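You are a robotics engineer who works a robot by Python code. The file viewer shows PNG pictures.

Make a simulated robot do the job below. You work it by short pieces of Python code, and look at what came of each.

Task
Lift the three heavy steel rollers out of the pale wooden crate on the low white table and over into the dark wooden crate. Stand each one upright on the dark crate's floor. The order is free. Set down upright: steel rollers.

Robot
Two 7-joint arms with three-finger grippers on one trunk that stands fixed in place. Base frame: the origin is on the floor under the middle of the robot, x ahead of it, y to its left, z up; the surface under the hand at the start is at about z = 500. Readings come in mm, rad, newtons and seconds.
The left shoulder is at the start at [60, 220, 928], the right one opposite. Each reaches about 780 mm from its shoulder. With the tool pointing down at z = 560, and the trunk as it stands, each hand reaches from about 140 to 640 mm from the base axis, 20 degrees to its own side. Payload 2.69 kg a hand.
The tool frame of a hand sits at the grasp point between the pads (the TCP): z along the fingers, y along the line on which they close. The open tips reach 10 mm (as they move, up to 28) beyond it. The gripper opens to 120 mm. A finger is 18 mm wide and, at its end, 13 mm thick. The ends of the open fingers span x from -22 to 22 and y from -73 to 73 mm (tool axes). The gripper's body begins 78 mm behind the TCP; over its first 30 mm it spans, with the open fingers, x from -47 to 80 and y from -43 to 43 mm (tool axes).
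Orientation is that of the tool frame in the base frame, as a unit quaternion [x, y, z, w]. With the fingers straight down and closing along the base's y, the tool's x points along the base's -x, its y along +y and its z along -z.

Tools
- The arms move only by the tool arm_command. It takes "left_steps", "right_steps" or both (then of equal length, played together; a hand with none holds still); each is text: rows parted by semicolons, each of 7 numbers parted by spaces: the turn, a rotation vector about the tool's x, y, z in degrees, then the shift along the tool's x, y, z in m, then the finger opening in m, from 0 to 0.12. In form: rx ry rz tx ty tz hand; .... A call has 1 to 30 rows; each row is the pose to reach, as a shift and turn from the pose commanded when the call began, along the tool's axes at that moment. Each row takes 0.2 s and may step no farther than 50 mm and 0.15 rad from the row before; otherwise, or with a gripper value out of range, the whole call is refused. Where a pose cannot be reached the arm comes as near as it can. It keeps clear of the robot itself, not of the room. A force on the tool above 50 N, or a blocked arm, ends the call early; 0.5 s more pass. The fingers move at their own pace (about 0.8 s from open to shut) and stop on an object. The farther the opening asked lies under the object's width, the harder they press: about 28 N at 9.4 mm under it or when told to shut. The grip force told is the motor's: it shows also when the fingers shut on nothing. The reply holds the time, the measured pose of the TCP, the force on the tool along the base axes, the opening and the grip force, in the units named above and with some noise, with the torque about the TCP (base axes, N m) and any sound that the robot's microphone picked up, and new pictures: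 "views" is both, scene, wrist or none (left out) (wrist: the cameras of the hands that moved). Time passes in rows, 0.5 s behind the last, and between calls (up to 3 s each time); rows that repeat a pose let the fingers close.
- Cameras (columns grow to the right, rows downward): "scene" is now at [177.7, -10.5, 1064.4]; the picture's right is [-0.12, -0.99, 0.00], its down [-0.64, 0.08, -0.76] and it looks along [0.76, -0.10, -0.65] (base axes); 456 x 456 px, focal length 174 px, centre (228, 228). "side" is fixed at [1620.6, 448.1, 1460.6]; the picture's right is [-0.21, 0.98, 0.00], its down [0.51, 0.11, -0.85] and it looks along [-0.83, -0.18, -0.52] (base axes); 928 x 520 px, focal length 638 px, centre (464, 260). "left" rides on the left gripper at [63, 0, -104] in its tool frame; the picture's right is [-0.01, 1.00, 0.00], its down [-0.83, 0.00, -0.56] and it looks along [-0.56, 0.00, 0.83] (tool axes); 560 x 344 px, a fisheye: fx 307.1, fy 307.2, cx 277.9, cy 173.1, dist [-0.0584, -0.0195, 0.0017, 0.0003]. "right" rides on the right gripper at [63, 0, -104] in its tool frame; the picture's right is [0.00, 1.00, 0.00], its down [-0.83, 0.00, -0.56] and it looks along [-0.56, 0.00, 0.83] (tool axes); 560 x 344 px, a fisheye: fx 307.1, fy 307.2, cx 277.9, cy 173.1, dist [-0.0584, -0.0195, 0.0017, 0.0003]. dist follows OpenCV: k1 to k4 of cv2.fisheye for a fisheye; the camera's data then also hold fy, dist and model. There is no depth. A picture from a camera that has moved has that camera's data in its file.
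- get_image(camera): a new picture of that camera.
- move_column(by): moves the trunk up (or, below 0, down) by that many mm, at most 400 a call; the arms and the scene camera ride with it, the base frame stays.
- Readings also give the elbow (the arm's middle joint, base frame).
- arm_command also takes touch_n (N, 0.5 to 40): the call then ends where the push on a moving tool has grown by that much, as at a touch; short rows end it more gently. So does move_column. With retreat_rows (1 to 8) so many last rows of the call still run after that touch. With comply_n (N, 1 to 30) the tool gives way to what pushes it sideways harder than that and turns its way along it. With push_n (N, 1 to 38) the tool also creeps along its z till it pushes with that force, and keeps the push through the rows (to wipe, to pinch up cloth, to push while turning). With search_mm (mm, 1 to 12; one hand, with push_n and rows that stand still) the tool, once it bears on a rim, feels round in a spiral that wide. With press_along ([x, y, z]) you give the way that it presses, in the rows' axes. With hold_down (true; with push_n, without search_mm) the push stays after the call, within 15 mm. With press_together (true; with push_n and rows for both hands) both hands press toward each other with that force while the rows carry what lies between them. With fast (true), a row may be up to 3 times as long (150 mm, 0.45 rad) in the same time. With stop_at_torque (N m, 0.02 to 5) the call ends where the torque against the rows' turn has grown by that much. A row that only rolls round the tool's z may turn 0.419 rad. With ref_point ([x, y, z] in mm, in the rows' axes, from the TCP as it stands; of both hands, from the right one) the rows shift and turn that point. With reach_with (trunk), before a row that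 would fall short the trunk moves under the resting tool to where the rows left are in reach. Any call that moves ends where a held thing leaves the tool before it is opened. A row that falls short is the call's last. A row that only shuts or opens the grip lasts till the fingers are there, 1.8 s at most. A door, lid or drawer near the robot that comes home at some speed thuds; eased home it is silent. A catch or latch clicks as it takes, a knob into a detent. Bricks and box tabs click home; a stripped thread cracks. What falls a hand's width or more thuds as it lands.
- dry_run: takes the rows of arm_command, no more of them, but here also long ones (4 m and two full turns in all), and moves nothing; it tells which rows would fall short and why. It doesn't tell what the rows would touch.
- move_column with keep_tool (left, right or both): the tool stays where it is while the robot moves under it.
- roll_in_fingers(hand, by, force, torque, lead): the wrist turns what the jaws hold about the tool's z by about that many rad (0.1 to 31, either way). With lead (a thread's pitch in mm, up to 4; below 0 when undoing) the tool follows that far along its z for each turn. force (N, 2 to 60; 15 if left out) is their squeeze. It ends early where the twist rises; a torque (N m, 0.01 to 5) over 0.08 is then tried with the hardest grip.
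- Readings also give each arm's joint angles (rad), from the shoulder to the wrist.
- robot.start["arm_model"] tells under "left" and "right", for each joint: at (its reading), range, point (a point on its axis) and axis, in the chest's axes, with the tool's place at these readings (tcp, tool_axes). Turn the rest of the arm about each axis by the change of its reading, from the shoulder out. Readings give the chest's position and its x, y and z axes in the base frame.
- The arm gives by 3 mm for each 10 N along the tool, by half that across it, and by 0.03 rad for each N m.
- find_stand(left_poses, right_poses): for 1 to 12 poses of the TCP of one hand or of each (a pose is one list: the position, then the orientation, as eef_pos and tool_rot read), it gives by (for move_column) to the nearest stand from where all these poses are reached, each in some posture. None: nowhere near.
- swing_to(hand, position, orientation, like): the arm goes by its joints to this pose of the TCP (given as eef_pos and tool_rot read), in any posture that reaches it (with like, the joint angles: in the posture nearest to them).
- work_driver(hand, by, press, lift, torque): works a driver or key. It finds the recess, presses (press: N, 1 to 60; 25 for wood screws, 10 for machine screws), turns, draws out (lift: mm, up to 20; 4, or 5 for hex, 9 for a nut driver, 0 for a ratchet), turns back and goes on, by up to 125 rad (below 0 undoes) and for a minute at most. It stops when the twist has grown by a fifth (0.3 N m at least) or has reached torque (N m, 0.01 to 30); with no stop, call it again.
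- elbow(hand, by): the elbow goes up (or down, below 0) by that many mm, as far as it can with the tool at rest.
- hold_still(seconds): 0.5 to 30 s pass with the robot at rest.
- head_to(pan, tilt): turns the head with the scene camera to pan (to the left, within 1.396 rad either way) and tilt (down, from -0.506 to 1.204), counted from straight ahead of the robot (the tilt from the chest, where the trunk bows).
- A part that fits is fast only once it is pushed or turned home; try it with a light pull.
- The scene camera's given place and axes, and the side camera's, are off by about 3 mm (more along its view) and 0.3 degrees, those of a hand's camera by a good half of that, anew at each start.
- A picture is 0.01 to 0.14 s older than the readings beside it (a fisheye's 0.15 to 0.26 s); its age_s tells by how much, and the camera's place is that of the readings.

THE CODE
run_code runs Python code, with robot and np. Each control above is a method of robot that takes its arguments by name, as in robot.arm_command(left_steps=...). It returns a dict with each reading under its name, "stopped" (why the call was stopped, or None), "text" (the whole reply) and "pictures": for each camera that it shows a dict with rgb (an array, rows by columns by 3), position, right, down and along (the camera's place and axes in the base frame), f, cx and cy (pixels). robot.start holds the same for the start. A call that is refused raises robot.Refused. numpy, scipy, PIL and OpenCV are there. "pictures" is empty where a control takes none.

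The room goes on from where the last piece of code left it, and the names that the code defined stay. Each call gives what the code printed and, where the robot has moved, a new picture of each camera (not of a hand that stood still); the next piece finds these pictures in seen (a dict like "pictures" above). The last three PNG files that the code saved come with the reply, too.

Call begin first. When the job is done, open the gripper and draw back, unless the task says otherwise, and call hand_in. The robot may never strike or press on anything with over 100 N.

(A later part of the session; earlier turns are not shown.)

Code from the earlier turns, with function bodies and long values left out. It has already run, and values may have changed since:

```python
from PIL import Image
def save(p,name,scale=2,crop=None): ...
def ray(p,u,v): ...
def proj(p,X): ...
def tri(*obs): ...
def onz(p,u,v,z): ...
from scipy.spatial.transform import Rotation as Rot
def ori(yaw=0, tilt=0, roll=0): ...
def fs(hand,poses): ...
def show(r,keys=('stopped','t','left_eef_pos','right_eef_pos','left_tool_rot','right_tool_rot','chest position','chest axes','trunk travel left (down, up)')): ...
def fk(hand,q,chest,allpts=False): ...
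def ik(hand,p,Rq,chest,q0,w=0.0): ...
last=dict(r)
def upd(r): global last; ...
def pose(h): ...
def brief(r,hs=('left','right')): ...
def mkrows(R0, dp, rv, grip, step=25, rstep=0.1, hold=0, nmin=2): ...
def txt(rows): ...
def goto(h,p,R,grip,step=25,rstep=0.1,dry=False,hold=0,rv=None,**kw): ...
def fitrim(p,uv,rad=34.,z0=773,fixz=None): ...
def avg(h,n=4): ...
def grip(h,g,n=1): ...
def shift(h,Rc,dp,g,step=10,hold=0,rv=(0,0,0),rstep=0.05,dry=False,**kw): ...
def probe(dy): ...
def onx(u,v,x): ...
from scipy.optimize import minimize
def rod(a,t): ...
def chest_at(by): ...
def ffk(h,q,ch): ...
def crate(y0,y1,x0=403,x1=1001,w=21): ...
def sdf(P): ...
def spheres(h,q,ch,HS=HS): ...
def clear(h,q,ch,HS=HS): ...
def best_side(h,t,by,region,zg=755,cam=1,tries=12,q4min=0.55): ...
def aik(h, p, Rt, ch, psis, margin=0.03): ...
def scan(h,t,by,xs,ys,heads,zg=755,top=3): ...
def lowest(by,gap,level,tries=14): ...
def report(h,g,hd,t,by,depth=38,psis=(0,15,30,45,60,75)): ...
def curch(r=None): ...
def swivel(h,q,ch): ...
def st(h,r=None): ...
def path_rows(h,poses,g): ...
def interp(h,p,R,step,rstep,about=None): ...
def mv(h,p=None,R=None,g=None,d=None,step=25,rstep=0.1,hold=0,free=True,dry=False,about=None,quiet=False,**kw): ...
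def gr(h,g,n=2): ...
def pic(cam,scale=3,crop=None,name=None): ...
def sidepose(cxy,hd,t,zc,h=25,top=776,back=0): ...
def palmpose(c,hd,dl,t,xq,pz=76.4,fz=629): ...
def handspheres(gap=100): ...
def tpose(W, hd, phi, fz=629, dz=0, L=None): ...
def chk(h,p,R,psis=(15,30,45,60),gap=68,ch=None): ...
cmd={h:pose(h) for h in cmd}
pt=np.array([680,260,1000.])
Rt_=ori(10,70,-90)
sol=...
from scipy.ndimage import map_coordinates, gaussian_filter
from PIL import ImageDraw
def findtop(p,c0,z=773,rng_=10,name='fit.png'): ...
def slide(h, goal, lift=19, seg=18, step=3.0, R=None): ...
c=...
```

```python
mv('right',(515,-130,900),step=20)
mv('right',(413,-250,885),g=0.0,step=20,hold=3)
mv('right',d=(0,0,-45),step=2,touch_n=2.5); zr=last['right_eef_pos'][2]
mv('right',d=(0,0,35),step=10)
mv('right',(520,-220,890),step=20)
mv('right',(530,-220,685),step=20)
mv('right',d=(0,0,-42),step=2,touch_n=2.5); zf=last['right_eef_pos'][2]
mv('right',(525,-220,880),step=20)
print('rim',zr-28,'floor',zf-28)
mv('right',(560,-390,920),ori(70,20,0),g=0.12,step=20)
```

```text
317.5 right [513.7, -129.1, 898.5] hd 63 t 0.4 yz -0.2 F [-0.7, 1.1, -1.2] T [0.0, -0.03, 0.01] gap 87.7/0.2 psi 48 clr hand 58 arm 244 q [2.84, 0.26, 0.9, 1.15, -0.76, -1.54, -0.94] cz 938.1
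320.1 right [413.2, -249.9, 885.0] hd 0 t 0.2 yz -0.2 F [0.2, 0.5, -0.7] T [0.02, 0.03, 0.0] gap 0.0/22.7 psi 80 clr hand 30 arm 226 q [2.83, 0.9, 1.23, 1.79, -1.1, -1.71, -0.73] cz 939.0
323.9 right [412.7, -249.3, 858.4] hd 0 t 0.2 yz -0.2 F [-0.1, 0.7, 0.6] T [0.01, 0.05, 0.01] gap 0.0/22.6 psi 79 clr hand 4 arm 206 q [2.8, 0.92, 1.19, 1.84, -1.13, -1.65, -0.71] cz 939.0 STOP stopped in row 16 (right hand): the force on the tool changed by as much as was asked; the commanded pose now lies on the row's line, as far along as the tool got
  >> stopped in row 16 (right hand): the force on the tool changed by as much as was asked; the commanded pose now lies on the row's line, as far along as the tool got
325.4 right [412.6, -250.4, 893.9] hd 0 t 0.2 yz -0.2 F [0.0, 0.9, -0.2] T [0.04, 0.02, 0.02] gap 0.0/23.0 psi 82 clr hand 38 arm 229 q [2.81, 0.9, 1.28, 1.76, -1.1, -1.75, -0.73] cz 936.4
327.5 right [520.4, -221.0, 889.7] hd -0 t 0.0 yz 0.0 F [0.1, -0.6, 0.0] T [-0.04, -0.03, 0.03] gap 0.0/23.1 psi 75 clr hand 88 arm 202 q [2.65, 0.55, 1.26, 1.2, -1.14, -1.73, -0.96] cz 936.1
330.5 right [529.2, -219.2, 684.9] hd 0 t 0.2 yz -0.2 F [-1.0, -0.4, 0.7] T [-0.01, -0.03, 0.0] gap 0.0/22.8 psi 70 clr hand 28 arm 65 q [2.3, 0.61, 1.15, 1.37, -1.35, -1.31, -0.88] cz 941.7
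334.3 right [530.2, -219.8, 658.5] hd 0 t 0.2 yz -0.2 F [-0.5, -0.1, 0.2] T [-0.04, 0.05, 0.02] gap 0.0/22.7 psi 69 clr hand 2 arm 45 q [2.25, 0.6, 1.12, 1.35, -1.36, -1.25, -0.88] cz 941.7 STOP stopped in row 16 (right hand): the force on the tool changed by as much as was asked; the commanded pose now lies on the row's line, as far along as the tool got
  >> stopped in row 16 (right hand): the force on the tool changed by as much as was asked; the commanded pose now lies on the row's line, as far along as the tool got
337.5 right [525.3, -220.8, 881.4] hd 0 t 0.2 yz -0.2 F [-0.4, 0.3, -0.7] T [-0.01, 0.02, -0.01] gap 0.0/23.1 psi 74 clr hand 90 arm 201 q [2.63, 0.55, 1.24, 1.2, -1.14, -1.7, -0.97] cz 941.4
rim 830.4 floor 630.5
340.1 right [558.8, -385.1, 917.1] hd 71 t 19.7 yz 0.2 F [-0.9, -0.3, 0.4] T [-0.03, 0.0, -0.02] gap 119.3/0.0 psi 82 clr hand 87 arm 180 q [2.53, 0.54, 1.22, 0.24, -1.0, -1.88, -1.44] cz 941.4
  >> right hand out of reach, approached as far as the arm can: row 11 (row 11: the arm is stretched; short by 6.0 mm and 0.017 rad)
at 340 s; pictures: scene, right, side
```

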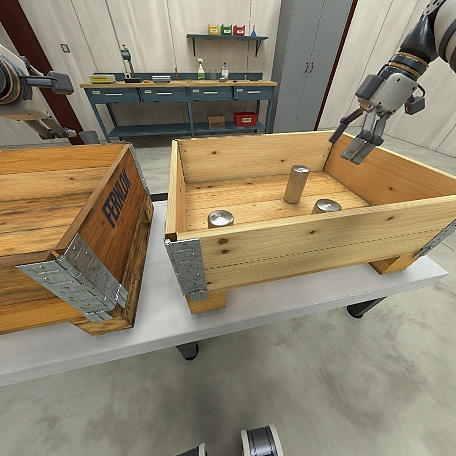

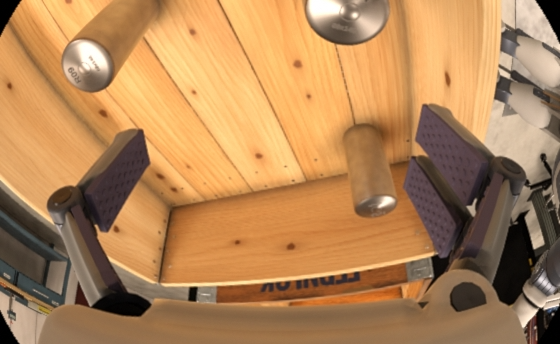

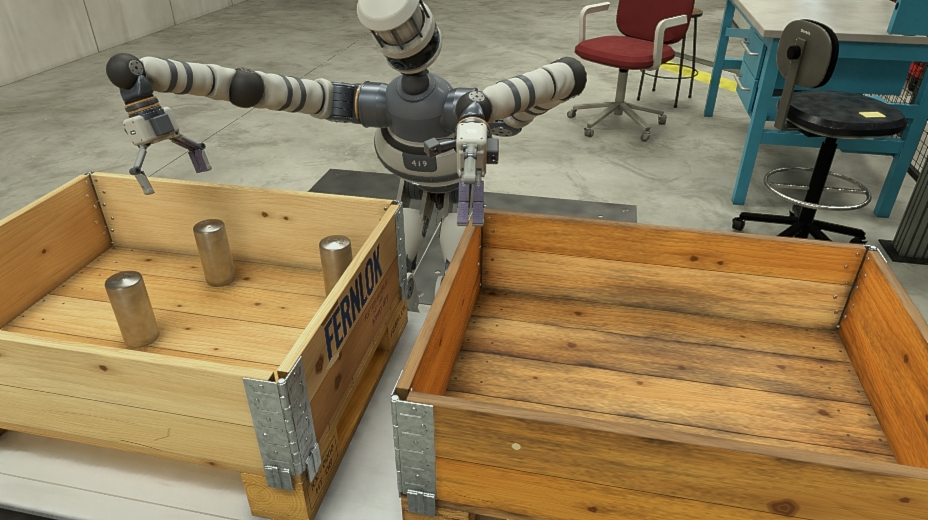

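```python
RIM=830.5;FLOOR=630.5
BOX=np.array(crate(-752,50)+crate(213,1015)+[((320,-900,440),(1100,1200,500))],float)
mv('right',(535,-375,895),ori(70,20,0),step=15)
mv('left',(665,-20,930),ori(-10,55,-90),g=0.088,step=25)
mv('left',(575,-65,865),ori(-10,25,-90),step=20,rstep=0.08)
mv('left',(516,-70,812),ori(-10,0,-90),step=12,rstep=0.06,hold=2)
c=findtop(robot.get_image(camera='left')['pictures']['left'],(516,-70),z=774)
```

```text
341.3 right [534.2, -374.3, 896.3] hd 70 t 19.8 yz -0.0 F [-1.4, 0.0, 0.0] T [0.0, 0.0, 0.01] gap 119.3/0.1 psi 86 clr hand 54 arm 191 q [2.61, 0.85, 1.26, 0.89, -1.04, -1.7, -1.14] cz 941.8
344.6 left [664.5, -20.4, 929.0] hd -10 t 54.9 yz -54.9 F [-0.7, 0.3, 0.0] T [0.02, -0.01, 0.0] gap 87.5/0.0 psi 62 clr hand 47 arm 187 q [2.58, 0.12, 1.24, 1.23, 1.27, 0.94, -0.42] cz 942.0
346.8 left [574.3, -64.9, 864.5] hd -10 t 24.7 yz -24.7 F [0.0, 0.4, 0.3] T [-0.01, 0.0, 0.01] gap 87.5/0.1 psi 67 clr hand 64 arm 182 q [2.52, -0.08, 1.36, 1.0, 1.71, 1.33, -0.68] cz 942.0
349.3 left [515.9, -69.1, 811.5] hd -140 t 0.1 yz 0.1 F [-0.6, 0.2, 0.5] T [-0.01, -0.01, 0.01] gap 87.5/0.0 psi 73 clr hand 23 arm 142 q [2.38, -0.25, 1.41, 0.65, 1.92, 1.65, -0.86] cz 942.0
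top [515.4 -69.8] 0.241
at 349 s; pictures: scene, right, left, side, fit.png
```

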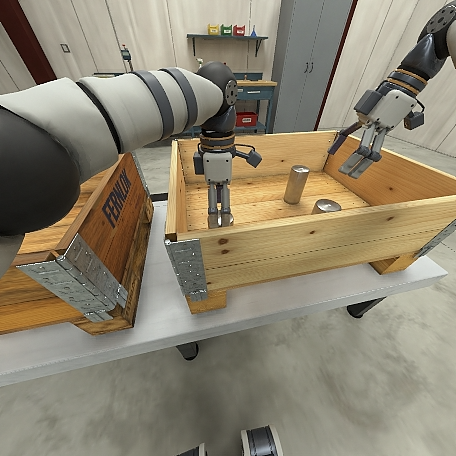

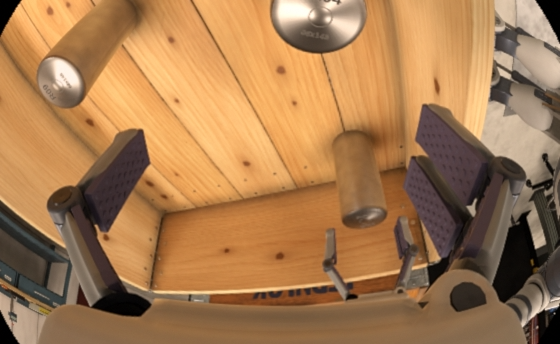

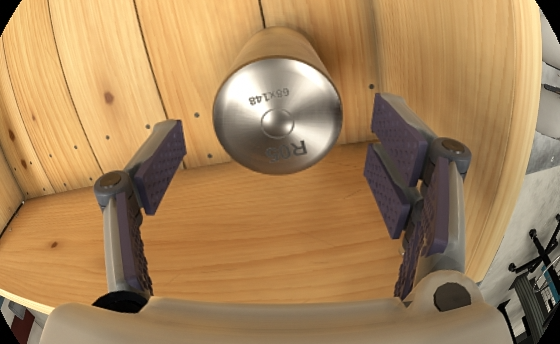

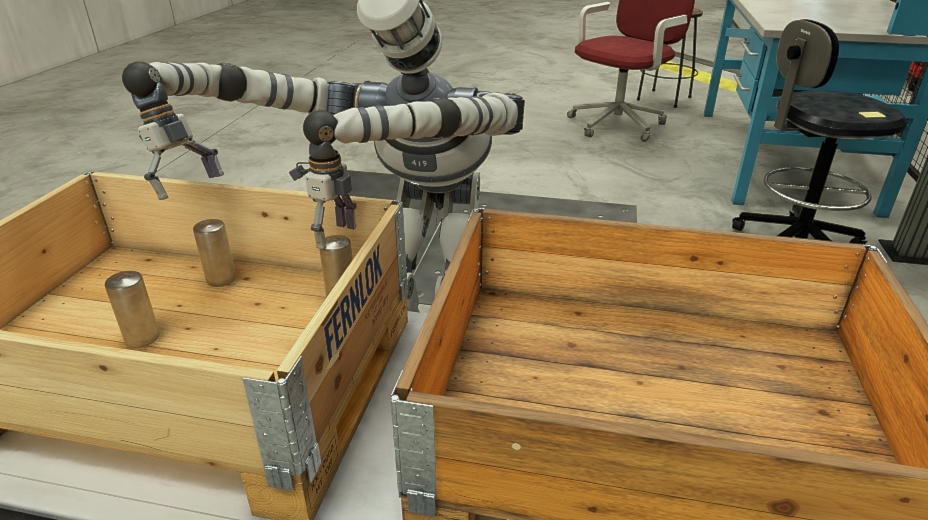

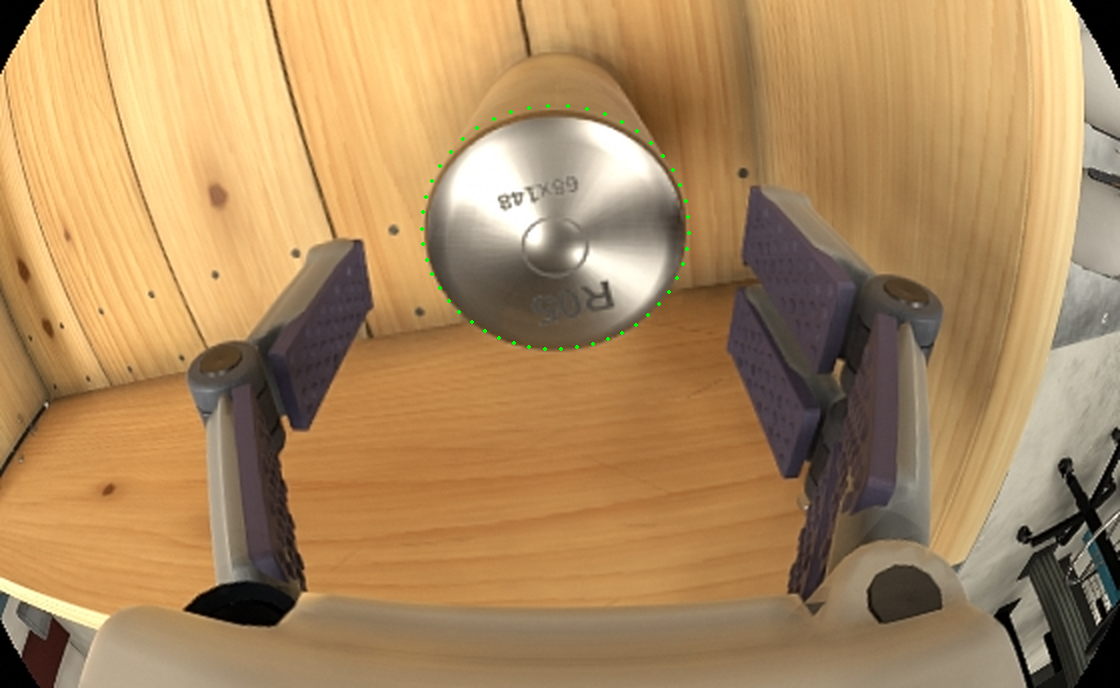

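```python
mv('left',(c[0],c[1]+0.5,724),step=10,touch_n=6,g=0.088)
r=upd(robot.elbow(hand='left',by=70)); st('left')
mv('left',(c[0],c[1]+0.5,724),step=3,hold=1)
gr('left',0.0)
LG=pic('left')
```

```text
353.4 left [514.7, -68.8, 723.9] hd 0 t 0.0 yz 0.0 F [-0.7, -0.4, -0.3] T [-0.02, -0.02, 0.0] gap 87.5/0.0 psi 74 clr hand 21 arm 81 q [2.23, -0.2, 1.34, 0.79, 1.84, 1.48, -0.78] cz 942.0
354.7 left [515.1, -69.0, 724.3] hd 0 t 0.0 yz 0.0 F [0.4, -0.3, -0.1] T [0.08, 0.01, -0.01] gap 87.5/0.1 psi 34 clr hand 22 arm 99 q [2.47, -0.32, 0.75, 0.8, 2.52, 1.26, -0.94] cz 937.1
  >> left hand out of reach, approached as far as the arm can: row 1
355.5 left [514.3, -68.5, 724.9] hd 0 t 0.0 yz 0.0 F [-0.5, 0.4, 0.1] T [-0.01, -0.04, 0.0] gap 87.5/0.1 psi 37 clr hand 21 arm 99 q [2.45, -0.31, 0.8, 0.79, 2.46, 1.27, -0.92] cz 938.8
356.9 left [516.1, -67.3, 724.6] hd -5 t 0.2 yz -0.2 F [4.2, -1.2, 2.1] T [-0.02, 0.36, -0.03] gap 67.2/27.7 psi 37 clr hand 32 arm 99 q [2.45, -0.31, 0.8, 0.8, 2.46, 1.27, -0.92] cz 938.8
at 357 s; pictures: scene, left, side, left.png
```

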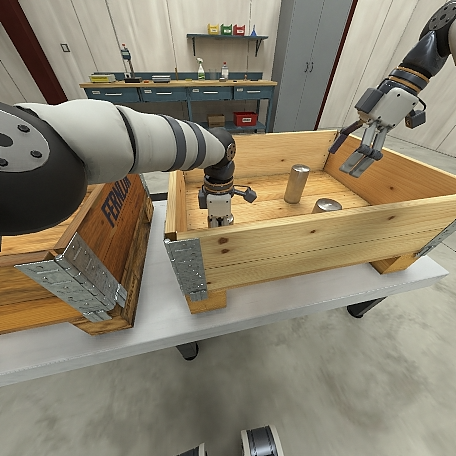

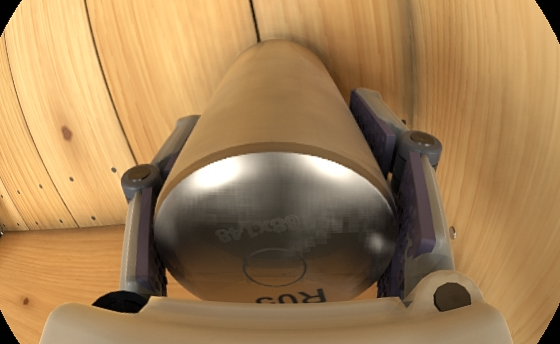

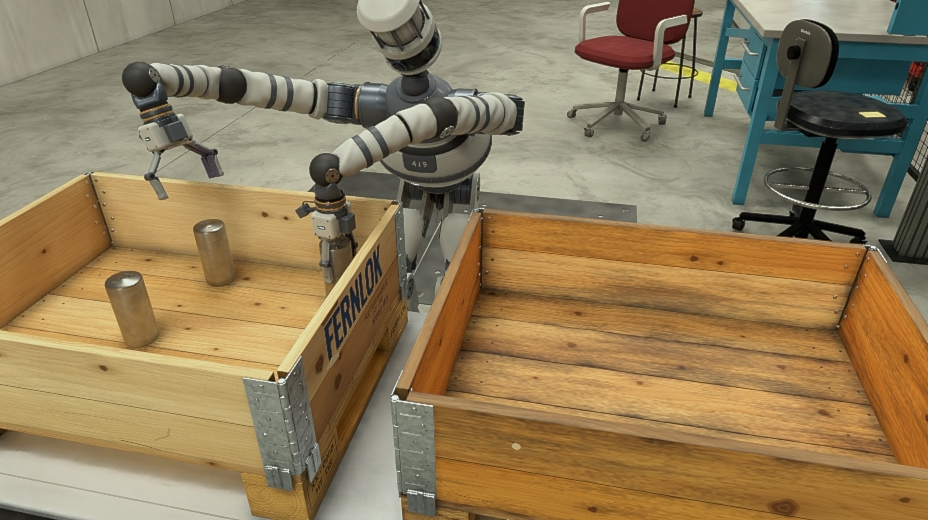

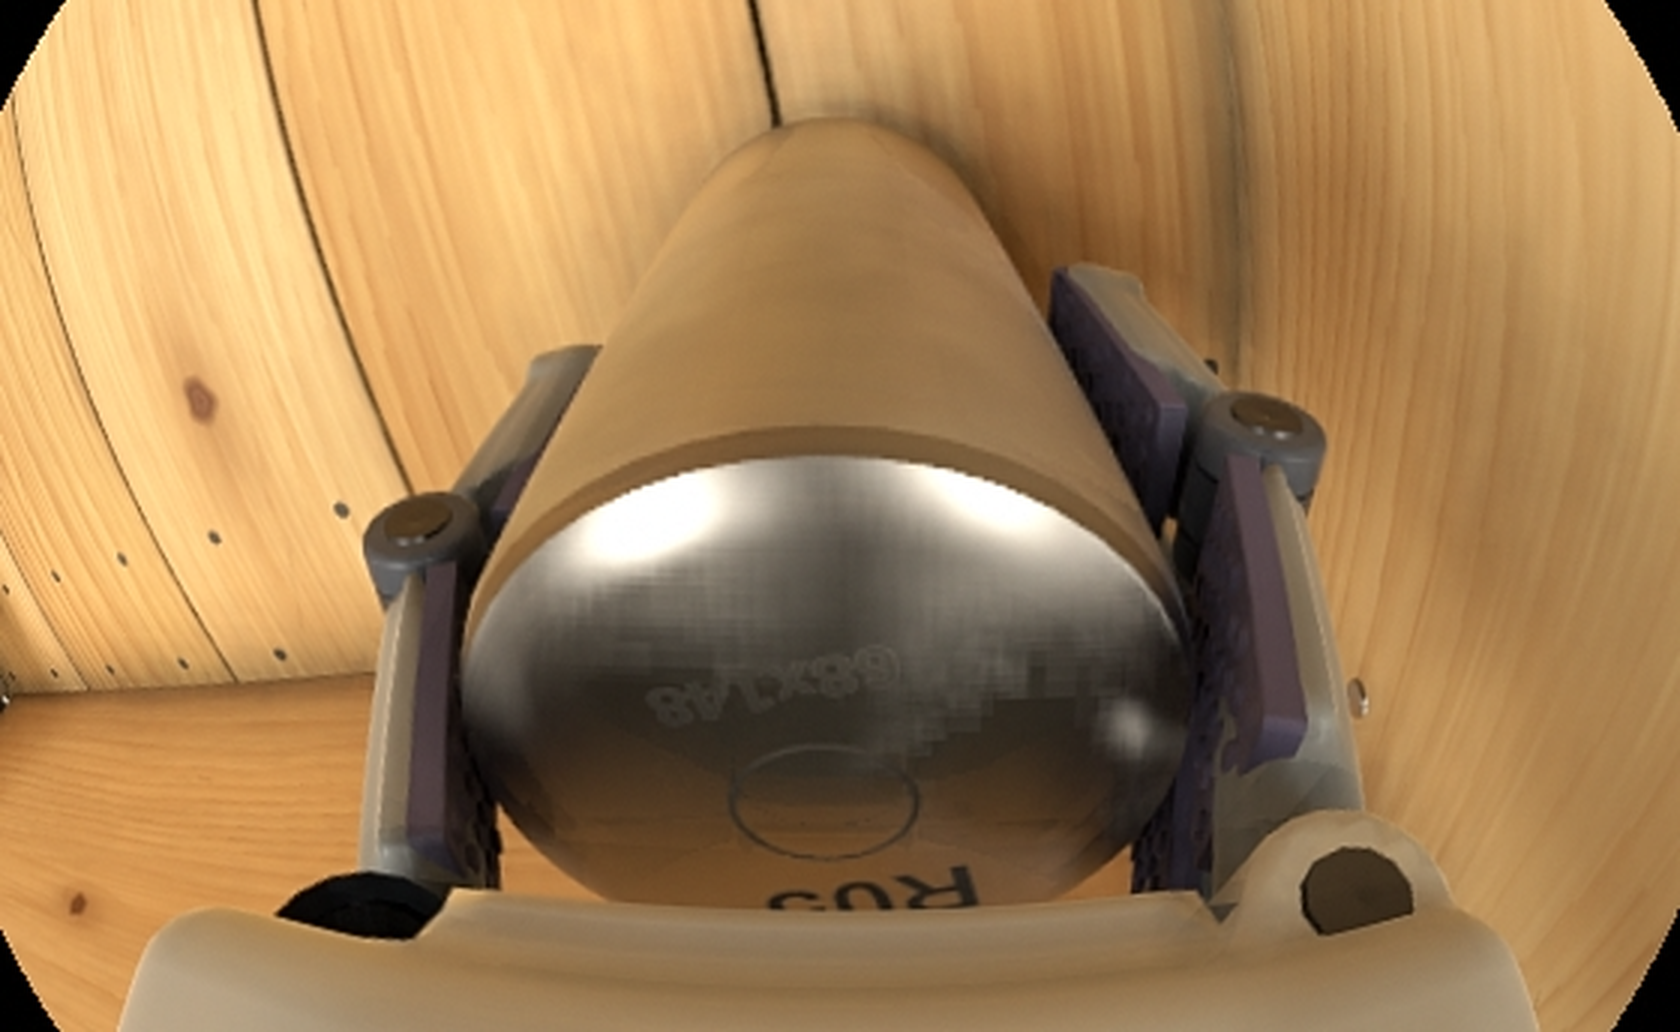

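```python
Wt=41.4; LW=95.; FZ=629.5
print(onz(LG,823/3,802/3,777))
T=dict(dz=0.,phi=0.,W=np.array([515.3,-69.]),hd=-10.)
def tstep(phi,W=None,Ft=None,hd=None,ddz=None,k=3.5,hold=1,step=5,**kw):
    if Ft is not None: T['dz']+=np.clip((Ft+last['left_contact_force'][2])/k,-2.5,2.5)
    if ddz is not None: T['dz']+=ddz
    if W is not None: T['W']=np.array(W,float)
    if hd is not None: T['hd']=hd
    T['phi']=phi
    p,R=tpose(T['W'],T['hd'],phi,FZ,T['dz'])
    print('phi',phi,'dz %.1f'%T['dz'],end=' | ')
    return mv('left',p,R,step=step,rstep=0.02,hold=hold,free=False,about=(0,0,-220.3),**kw)
tstep(0,ddz=5);tstep(0,ddz=3.5)
W0=T['W'].copy();W1=np.array([502,-54.])
for phi in (3,6,10,14,18,22):
    r=tstep(phi,W0+(W1-W0)*min(phi/18,1),Ft=21)
    if r['stopped'] or r['left_finger_gap']>78: break
LH=pic('left'); pic('right',3)
```

```text
[516.7 -66.6 777. ]
phi 0 dz 5.0 | 358.1 left [516.2, -67.4, 724.6] hd 13 t 0.3 yz -0.2 F [-0.4, 1.5, -12.3] T [0.1, 0.06, 0.01] gap 67.2/27.9 psi 44 clr hand 32 arm 98 q [2.44, -0.28, 0.9, 0.8, 2.34, 1.31, -0.88] cz 934.8
phi 0 dz 8.5 | 358.9 left [516.2, -67.4, 724.7] hd 40 t 0.1 yz -0.1 F [-0.2, 2.8, -21.9] T [0.09, 0.04, 0.02] gap 67.2/27.2 psi 44 clr hand 33 arm 98 q [2.44, -0.28, 0.9, 0.8, 2.34, 1.31, -0.88] cz 934.8
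phi 3 dz 8.2 | 360.3 left [520.5, -69.8, 726.6] hd 6 t 0.8 yz -0.8 F [-6.1, -1.9, -20.7] T [0.4, 0.97, 0.16] gap 67.0/27.8 psi 44 clr hand 37 arm 98 q [2.43, -0.28, 0.9, 0.78, 2.34, 1.32, -0.89] cz 934.8
phi 6 dz 8.3 | 361.6 left [529.2, -67.5, 727.4] hd -13 t 2.9 yz -2.9 F [-7.1, -0.4, -16.6] T [0.23, 1.35, 0.06] gap 67.0/27.7 psi 43 clr hand 44 arm 99 q [2.44, -0.27, 0.9, 0.79, 2.32, 1.28, -0.89] cz 934.8
phi 10 dz 9.6 | 363.1 left [543.1, -67.6, 730.8] hd -9 t 8.0 yz -8.0 F [-5.3, 1.5, -19.2] T [0.26, 0.88, 0.01] gap 67.0/27.8 psi 42 clr hand 45 arm 102 q [2.47, -0.25, 0.89, 0.87, 2.27, 1.18, -0.85] cz 934.8
phi 14 dz 10.1 | 364.6 left [552.6, -66.0, 730.4] hd -11 t 11.1 yz -11.1 F [-7.5, -0.3, -18.6] T [0.2, 1.27, 0.04] gap 67.0/27.6 psi 41 clr hand 43 arm 100 q [2.49, -0.24, 0.87, 0.9, 2.24, 1.12, -0.82] cz 934.8
phi 18 dz 10.8 | 366.1 left [565.5, -65.9, 732.1] hd -10 t 15.8 yz -15.8 F [-5.3, -0.8, -21.4] T [0.15, 0.93, 0.01] gap 67.0/27.5 psi 40 clr hand 41 arm 98 q [2.51, -0.23, 0.85, 0.95, 2.2, 1.03, -0.78] cz 934.8
phi 22 dz 10.7 | 367.7 left [578.8, -68.9, 731.9] hd -10 t 19.3 yz -19.3 F [-9.5, 1.1, -18.2] T [0.24, 1.12, -0.06] gap 67.0/26.9 psi 38 clr hand 43 arm 96 q [2.51, -0.24, 0.83, 0.95, 2.15, 0.98, -0.76] cz 934.9
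at 368 s; pictures: scene, left, side, left.png, right.png
```

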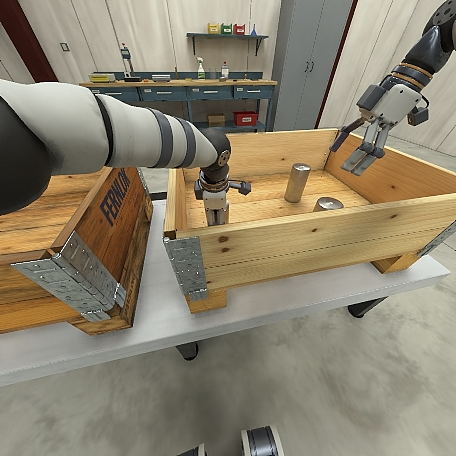

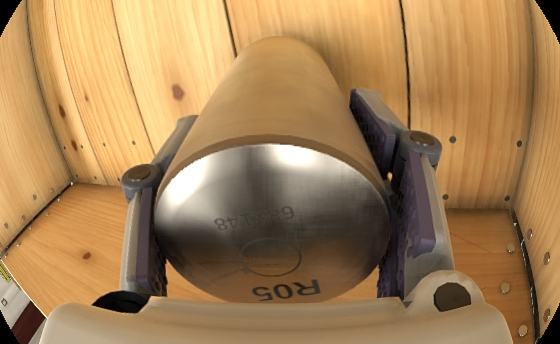

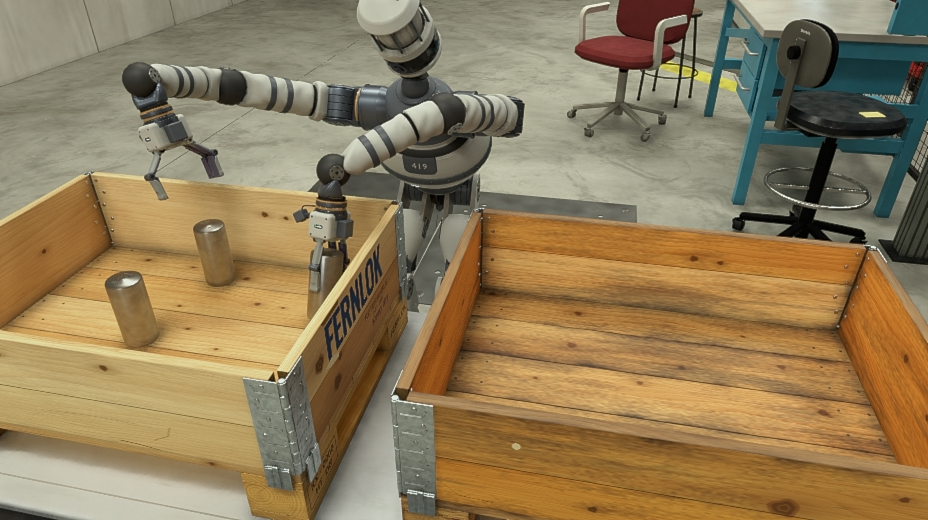

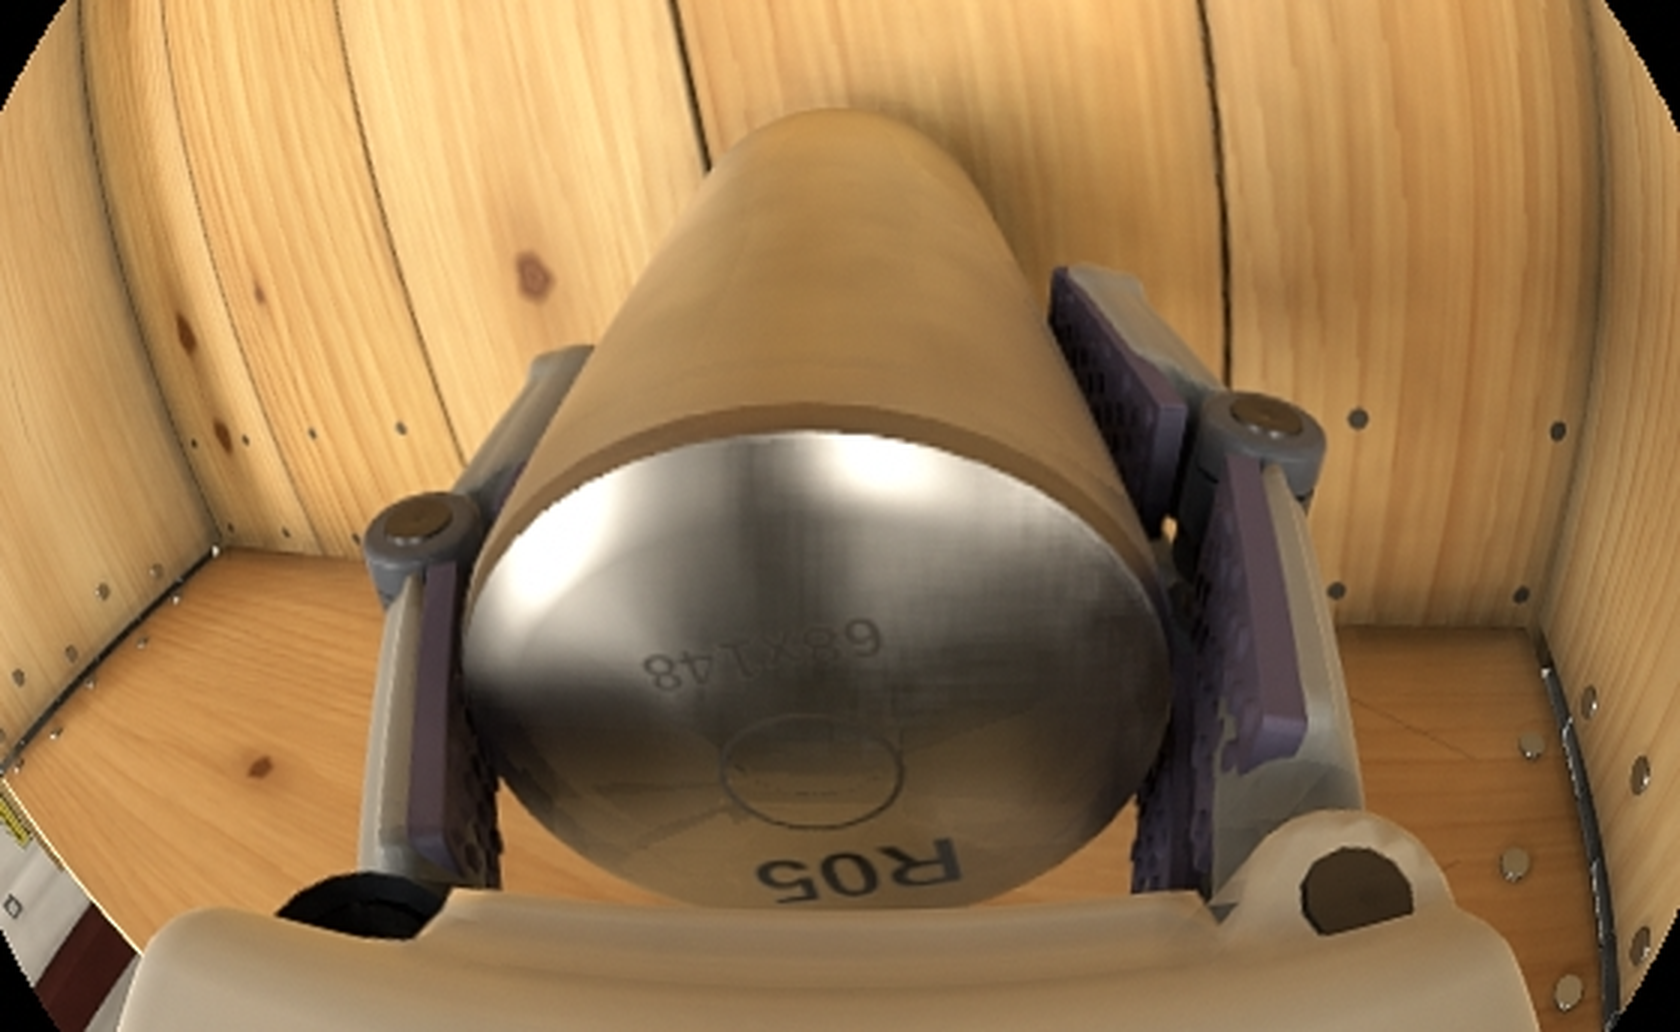

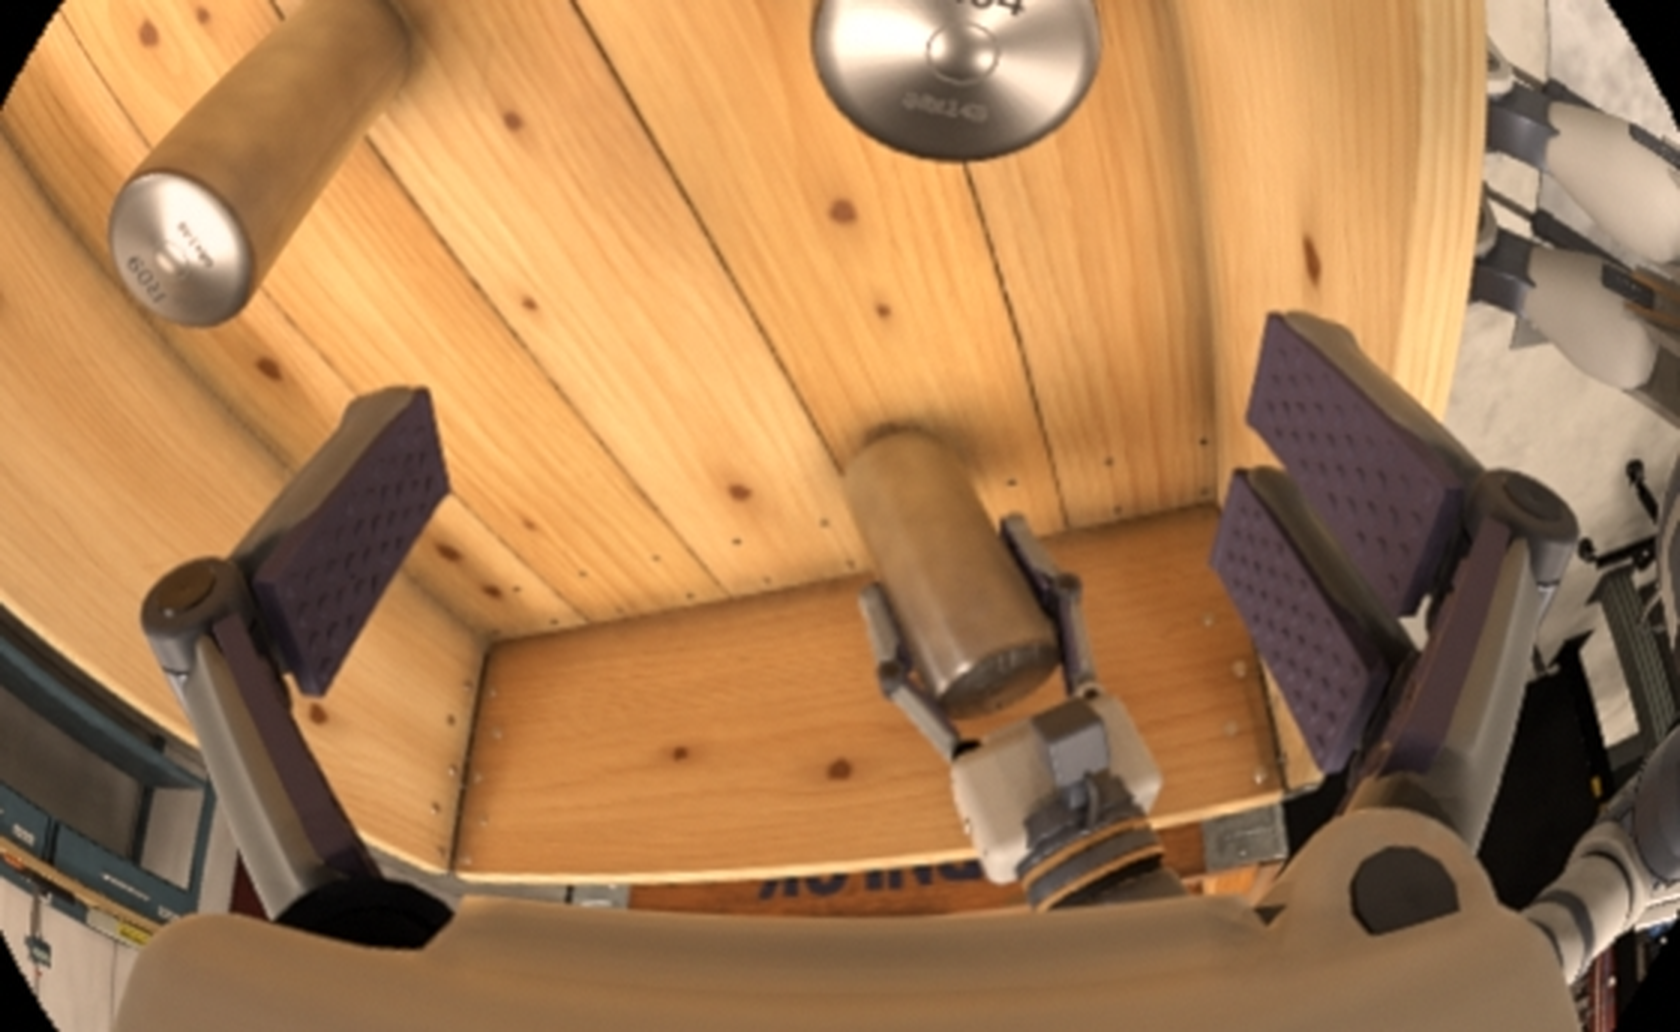

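```python
for phi in (26,30,34,38,42,46,50,53,55):
    r=tstep(phi,Ft=21)
    if r['stopped'] or r['left_finger_gap']>74: break
LH=pic('left'); pic('right',3)
```

```text
phi 26 dz 11.5 | 369.3 left [593.7, -70.0, 731.9] hd -9 t 24.1 yz -24.1 F [-5.9, -0.2, -20.0] T [0.13, 0.81, -0.01] gap 67.0/27.6 psi 36 clr hand 43 arm 91 q [2.52, -0.24, 0.8, 0.97, 2.1, 0.89, -0.7] cz 934.8
phi 30 dz 11.8 | 370.9 left [608.5, -73.3, 731.5] hd -10 t 28.7 yz -28.7 F [-4.5, -0.4, -18.9] T [0.24, 0.54, 0.01] gap 67.0/27.4 psi 34 clr hand 44 arm 84 q [2.51, -0.26, 0.76, 0.98, 2.04, 0.81, -0.64] cz 934.8
phi 34 dz 12.4 | 372.6 left [622.5, -76.4, 730.1] hd -10 t 32.9 yz -32.9 F [-5.7, 1.3, -19.9] T [0.16, 0.5, -0.02] gap 67.0/27.4 psi 32 clr hand 44 arm 76 q [2.51, -0.27, 0.72, 0.98, 1.98, 0.73, -0.57] cz 934.8
phi 38 dz 12.7 | 374.2 left [633.7, -78.0, 727.6] hd -9 t 36.7 yz -36.7 F [-5.9, 2.0, -23.1] T [0.2, 0.61, -0.03] gap 67.0/27.2 psi 32 clr hand 46 arm 69 q [2.46, -0.28, 0.7, 0.96, 1.87, 0.69, -0.48] cz 939.1
phi 42 dz 12.1 | 375.9 left [648.6, -78.5, 725.7] hd -10 t 41.0 yz -41.0 F [-4.5, 0.5, -23.6] T [0.09, 0.35, 0.01] gap 67.0/27.2 psi 34 clr hand 46 arm 58 q [2.42, -0.28, 0.72, 0.95, 1.7, 0.65, -0.37] cz 941.4
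phi 46 dz 11.3 | 377.4 left [658.9, -81.3, 722.8] hd -10 t 45.4 yz -45.4 F [-1.9, -0.4, -22.9] T [0.19, 0.22, 0.01] gap 67.0/27.4 psi 34 clr hand 41 arm 45 q [2.41, -0.28, 0.71, 0.96, 1.54, 0.62, -0.24] cz 936.2
phi 50 dz 10.8 | 378.9 left [667.8, -82.6, 719.6] hd -10 t 49.3 yz -49.3 F [-5.9, 0.8, -24.7] T [0.21, 0.33, 0.0] gap 67.0/27.0 psi 35 clr hand 37 arm 35 q [2.36, -0.29, 0.69, 0.94, 1.39, 0.59, -0.11] cz 939.9
phi 53 dz 9.7 | 380.4 left [676.4, -84.8, 715.8] hd -10 t 53.1 yz -53.1 F [-0.6, -1.4, -22.4] T [0.12, -0.03, -0.08] gap 67.0/27.2 psi 37 clr hand 34 arm 22 q [2.32, -0.28, 0.72, 0.93, 1.2, 0.6, 0.02] cz 938.8
phi 55 dz 9.3 | 381.7 left [679.3, -86.5, 713.7] hd -10 t 54.8 yz -54.8 F [-7.3, 0.7, -23.1] T [0.15, 0.09, -0.01] gap 67.0/28.0 psi 36 clr hand 31 arm 17 q [2.31, -0.29, 0.7, 0.92, 1.14, 0.6, 0.08] cz 938.8
at 382 s; pictures: scene, left, side, left.png, right.png
```

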